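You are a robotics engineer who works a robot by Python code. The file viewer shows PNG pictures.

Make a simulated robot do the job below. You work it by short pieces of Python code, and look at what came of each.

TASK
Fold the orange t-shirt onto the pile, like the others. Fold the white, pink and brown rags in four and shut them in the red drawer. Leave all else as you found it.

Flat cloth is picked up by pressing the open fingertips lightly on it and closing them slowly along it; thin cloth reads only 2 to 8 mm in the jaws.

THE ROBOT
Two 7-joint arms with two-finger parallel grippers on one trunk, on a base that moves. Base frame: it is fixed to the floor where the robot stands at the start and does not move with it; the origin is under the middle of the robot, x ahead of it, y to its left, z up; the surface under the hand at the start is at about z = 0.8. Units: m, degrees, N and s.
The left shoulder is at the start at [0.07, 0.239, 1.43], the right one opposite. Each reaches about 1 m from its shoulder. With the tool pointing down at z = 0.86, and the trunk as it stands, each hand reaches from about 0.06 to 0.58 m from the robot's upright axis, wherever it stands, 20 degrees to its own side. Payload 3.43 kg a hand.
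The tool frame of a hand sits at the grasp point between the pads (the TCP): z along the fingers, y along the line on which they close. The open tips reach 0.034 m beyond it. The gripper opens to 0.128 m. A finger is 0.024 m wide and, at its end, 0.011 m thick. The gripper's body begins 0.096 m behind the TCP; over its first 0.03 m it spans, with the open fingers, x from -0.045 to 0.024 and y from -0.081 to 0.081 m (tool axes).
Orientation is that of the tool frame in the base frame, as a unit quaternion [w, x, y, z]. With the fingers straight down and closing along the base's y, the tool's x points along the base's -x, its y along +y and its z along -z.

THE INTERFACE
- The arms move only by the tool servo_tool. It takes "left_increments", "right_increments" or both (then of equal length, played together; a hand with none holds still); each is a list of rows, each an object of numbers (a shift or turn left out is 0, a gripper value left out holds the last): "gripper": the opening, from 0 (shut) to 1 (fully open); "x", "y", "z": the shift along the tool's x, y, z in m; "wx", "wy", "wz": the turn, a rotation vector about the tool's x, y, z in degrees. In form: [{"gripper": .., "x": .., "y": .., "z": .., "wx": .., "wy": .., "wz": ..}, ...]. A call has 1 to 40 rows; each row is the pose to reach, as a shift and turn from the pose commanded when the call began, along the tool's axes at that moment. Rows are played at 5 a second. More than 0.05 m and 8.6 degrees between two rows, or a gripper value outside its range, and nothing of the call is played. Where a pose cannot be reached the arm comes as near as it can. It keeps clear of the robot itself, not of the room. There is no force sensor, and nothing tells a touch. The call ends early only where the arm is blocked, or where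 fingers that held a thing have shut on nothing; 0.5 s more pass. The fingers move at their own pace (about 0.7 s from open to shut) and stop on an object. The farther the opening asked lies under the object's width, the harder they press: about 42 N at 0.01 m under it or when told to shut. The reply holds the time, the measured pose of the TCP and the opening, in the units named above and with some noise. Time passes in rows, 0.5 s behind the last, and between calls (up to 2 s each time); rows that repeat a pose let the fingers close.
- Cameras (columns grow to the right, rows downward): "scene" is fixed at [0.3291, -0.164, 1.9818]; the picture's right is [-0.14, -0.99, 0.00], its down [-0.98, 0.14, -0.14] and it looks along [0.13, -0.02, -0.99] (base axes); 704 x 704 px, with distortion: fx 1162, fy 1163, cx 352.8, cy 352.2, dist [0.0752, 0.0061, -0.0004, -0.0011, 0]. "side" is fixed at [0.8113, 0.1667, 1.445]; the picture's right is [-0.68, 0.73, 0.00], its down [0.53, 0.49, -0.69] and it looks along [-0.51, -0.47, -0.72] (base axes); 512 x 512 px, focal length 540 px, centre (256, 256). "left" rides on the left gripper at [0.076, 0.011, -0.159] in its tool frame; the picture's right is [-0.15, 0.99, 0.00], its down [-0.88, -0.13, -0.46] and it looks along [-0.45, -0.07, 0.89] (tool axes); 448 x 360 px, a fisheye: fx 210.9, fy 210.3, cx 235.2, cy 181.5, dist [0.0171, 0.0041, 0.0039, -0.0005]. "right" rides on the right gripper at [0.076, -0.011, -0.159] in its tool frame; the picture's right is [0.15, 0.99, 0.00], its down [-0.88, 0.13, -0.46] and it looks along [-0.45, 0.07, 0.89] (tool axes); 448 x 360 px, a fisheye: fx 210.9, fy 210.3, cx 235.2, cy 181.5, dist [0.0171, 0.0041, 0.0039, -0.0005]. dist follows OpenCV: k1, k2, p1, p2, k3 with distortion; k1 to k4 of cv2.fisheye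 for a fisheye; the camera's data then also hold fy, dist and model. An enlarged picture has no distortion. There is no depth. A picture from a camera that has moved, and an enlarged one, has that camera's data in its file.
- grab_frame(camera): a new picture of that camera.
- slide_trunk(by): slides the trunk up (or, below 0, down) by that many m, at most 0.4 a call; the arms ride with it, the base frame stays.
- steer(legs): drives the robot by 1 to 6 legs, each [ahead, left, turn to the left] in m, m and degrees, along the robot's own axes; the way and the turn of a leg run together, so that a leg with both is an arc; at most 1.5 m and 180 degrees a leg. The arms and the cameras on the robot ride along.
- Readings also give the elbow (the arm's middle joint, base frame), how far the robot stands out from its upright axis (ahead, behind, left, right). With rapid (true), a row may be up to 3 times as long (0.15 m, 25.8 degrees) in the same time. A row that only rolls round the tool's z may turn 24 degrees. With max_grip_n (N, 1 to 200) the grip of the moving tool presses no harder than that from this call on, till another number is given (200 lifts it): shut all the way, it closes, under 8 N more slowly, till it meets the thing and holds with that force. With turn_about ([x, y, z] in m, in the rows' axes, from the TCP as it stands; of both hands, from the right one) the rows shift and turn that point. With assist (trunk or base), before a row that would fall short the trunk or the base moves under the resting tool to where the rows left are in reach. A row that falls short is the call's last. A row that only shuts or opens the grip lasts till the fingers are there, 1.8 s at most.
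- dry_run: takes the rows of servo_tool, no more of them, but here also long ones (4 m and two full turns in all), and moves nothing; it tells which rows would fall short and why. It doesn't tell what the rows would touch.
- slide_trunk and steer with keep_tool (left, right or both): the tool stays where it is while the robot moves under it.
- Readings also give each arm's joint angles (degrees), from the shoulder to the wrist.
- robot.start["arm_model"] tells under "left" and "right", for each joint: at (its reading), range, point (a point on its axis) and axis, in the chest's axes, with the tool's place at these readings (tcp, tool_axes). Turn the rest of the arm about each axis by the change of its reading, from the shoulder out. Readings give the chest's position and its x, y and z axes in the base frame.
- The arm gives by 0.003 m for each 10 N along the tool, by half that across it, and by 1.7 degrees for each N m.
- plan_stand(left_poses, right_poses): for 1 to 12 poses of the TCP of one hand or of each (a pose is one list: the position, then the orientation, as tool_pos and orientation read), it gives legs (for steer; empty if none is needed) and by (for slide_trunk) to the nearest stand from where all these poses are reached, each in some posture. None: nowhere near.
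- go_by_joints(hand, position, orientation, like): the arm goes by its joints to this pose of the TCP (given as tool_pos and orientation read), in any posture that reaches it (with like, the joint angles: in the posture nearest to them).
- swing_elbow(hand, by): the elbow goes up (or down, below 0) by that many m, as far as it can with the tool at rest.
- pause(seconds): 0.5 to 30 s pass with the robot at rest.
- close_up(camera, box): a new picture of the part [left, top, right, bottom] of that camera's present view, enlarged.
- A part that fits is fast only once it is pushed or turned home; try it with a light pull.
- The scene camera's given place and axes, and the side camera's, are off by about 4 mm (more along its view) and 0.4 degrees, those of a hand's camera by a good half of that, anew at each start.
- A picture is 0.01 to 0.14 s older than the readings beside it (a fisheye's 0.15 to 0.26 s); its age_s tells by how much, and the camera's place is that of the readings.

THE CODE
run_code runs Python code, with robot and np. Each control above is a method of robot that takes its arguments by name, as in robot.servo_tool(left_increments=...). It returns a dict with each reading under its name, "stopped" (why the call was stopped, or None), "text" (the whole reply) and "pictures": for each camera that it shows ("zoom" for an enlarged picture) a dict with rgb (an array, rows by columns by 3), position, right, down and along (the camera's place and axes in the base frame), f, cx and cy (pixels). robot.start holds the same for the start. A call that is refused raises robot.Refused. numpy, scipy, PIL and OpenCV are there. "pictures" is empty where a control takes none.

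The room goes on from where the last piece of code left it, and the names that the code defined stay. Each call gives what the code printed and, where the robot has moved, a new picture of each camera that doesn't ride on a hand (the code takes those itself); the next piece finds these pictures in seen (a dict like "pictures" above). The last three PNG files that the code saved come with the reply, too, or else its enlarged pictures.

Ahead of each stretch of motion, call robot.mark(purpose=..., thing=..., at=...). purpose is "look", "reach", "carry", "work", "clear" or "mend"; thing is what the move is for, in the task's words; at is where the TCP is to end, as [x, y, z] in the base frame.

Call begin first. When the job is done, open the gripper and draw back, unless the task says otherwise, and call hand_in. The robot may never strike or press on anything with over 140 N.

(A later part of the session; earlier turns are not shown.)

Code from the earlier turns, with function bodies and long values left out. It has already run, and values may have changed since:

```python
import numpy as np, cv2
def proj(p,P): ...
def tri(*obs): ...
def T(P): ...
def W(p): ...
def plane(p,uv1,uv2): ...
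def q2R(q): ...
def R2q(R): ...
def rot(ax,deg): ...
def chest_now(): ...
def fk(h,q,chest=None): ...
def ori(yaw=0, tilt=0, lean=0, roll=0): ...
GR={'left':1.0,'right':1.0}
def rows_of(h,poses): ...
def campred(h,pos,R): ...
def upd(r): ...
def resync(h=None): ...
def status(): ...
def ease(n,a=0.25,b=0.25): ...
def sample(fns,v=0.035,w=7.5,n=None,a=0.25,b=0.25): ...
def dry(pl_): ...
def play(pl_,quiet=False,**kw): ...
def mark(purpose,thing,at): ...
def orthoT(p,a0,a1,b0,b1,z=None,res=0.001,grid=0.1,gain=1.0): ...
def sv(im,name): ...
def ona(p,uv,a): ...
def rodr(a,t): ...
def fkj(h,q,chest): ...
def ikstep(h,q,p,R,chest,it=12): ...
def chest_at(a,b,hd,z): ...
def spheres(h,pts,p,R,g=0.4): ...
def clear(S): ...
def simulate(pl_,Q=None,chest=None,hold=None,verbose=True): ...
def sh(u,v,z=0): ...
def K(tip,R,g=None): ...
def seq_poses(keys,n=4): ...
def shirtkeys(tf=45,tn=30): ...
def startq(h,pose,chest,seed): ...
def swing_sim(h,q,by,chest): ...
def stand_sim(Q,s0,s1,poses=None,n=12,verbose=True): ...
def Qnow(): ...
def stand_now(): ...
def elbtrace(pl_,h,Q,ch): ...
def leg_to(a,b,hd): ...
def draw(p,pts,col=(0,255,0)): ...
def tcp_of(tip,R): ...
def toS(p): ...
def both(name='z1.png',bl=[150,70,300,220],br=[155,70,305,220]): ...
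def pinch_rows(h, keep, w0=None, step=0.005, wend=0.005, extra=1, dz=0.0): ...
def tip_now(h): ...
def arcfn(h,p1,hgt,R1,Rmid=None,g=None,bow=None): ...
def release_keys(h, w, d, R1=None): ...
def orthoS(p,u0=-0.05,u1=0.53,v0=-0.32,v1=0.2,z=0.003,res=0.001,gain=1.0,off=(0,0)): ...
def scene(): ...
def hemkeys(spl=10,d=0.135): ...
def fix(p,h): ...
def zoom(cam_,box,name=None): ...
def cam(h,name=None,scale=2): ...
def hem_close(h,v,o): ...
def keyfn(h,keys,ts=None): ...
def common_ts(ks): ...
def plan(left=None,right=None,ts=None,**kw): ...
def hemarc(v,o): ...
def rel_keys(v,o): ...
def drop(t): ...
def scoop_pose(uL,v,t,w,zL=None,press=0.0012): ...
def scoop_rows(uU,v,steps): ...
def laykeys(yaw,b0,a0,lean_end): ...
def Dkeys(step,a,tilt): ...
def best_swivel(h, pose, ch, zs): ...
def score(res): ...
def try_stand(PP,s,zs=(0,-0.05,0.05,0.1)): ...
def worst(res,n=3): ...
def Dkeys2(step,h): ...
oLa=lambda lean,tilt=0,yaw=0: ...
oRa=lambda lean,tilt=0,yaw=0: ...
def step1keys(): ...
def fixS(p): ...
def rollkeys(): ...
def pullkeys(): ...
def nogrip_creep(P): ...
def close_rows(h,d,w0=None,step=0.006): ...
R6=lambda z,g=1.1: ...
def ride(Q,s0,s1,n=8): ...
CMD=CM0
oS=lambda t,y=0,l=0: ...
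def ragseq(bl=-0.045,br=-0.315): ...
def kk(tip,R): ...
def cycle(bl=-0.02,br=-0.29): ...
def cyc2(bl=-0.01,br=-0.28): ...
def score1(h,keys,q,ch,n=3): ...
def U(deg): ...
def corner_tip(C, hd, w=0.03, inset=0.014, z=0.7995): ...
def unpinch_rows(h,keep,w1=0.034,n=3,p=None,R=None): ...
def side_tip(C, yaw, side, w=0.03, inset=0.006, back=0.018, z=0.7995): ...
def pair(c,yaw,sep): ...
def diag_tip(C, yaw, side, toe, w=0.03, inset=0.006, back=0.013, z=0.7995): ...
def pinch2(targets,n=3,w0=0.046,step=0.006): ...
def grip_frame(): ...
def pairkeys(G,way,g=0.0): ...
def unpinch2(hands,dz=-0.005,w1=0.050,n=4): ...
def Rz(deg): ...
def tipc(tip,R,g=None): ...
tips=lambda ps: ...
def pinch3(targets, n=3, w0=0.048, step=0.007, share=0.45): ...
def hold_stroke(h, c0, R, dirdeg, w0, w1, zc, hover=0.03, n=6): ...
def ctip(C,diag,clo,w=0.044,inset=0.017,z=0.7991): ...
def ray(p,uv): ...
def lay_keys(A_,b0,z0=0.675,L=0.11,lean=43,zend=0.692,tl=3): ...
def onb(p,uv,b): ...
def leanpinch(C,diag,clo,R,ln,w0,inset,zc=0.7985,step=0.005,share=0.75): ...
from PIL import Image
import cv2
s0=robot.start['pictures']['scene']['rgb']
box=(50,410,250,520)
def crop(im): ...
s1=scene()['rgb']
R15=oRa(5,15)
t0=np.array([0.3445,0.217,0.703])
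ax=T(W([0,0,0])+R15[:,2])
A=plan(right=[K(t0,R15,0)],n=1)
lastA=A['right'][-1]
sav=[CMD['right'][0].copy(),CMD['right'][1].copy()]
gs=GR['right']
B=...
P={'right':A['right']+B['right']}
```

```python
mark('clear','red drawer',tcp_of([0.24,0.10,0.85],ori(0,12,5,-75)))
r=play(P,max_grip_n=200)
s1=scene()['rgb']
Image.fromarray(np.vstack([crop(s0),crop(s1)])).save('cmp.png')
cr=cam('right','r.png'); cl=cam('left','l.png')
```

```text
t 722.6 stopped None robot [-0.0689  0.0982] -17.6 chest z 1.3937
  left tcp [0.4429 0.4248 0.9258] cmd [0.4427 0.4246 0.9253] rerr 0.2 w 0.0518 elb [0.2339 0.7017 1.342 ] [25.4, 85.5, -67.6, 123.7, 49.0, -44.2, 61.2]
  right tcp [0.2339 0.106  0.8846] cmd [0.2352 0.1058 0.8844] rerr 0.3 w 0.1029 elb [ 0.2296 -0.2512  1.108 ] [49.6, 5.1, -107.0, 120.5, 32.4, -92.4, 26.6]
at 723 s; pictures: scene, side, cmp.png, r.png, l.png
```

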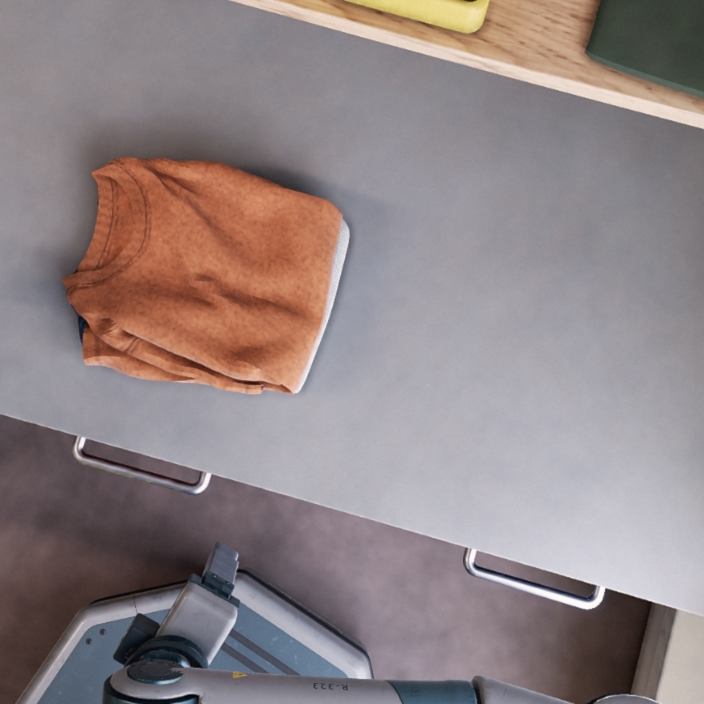

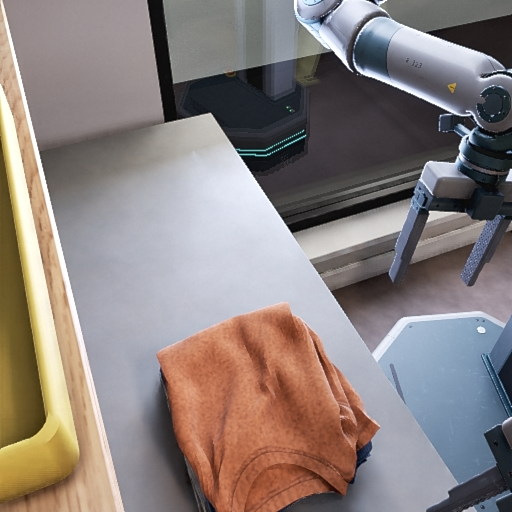

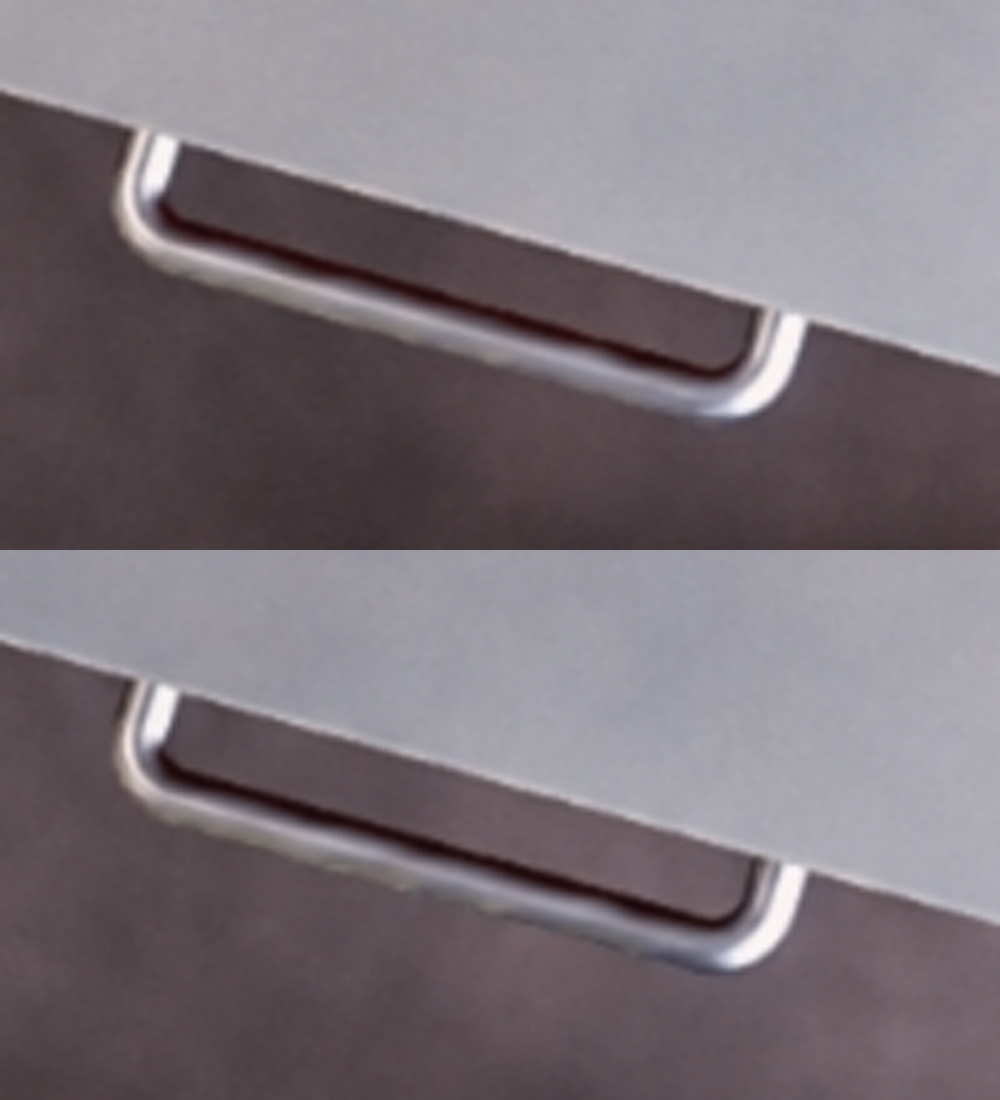

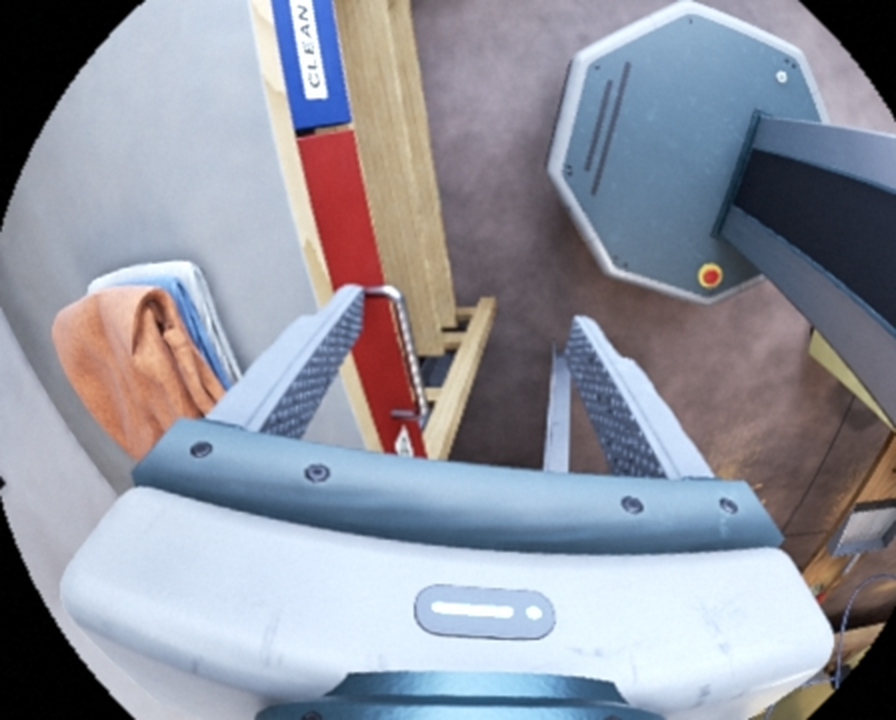

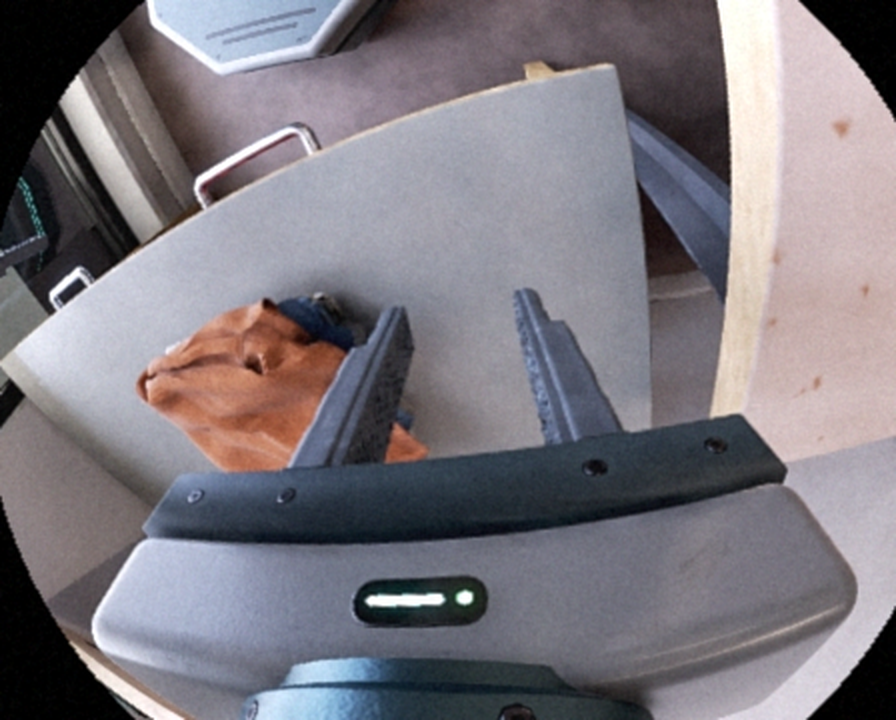

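Request:
hand_in()

```text
Handed in.
```

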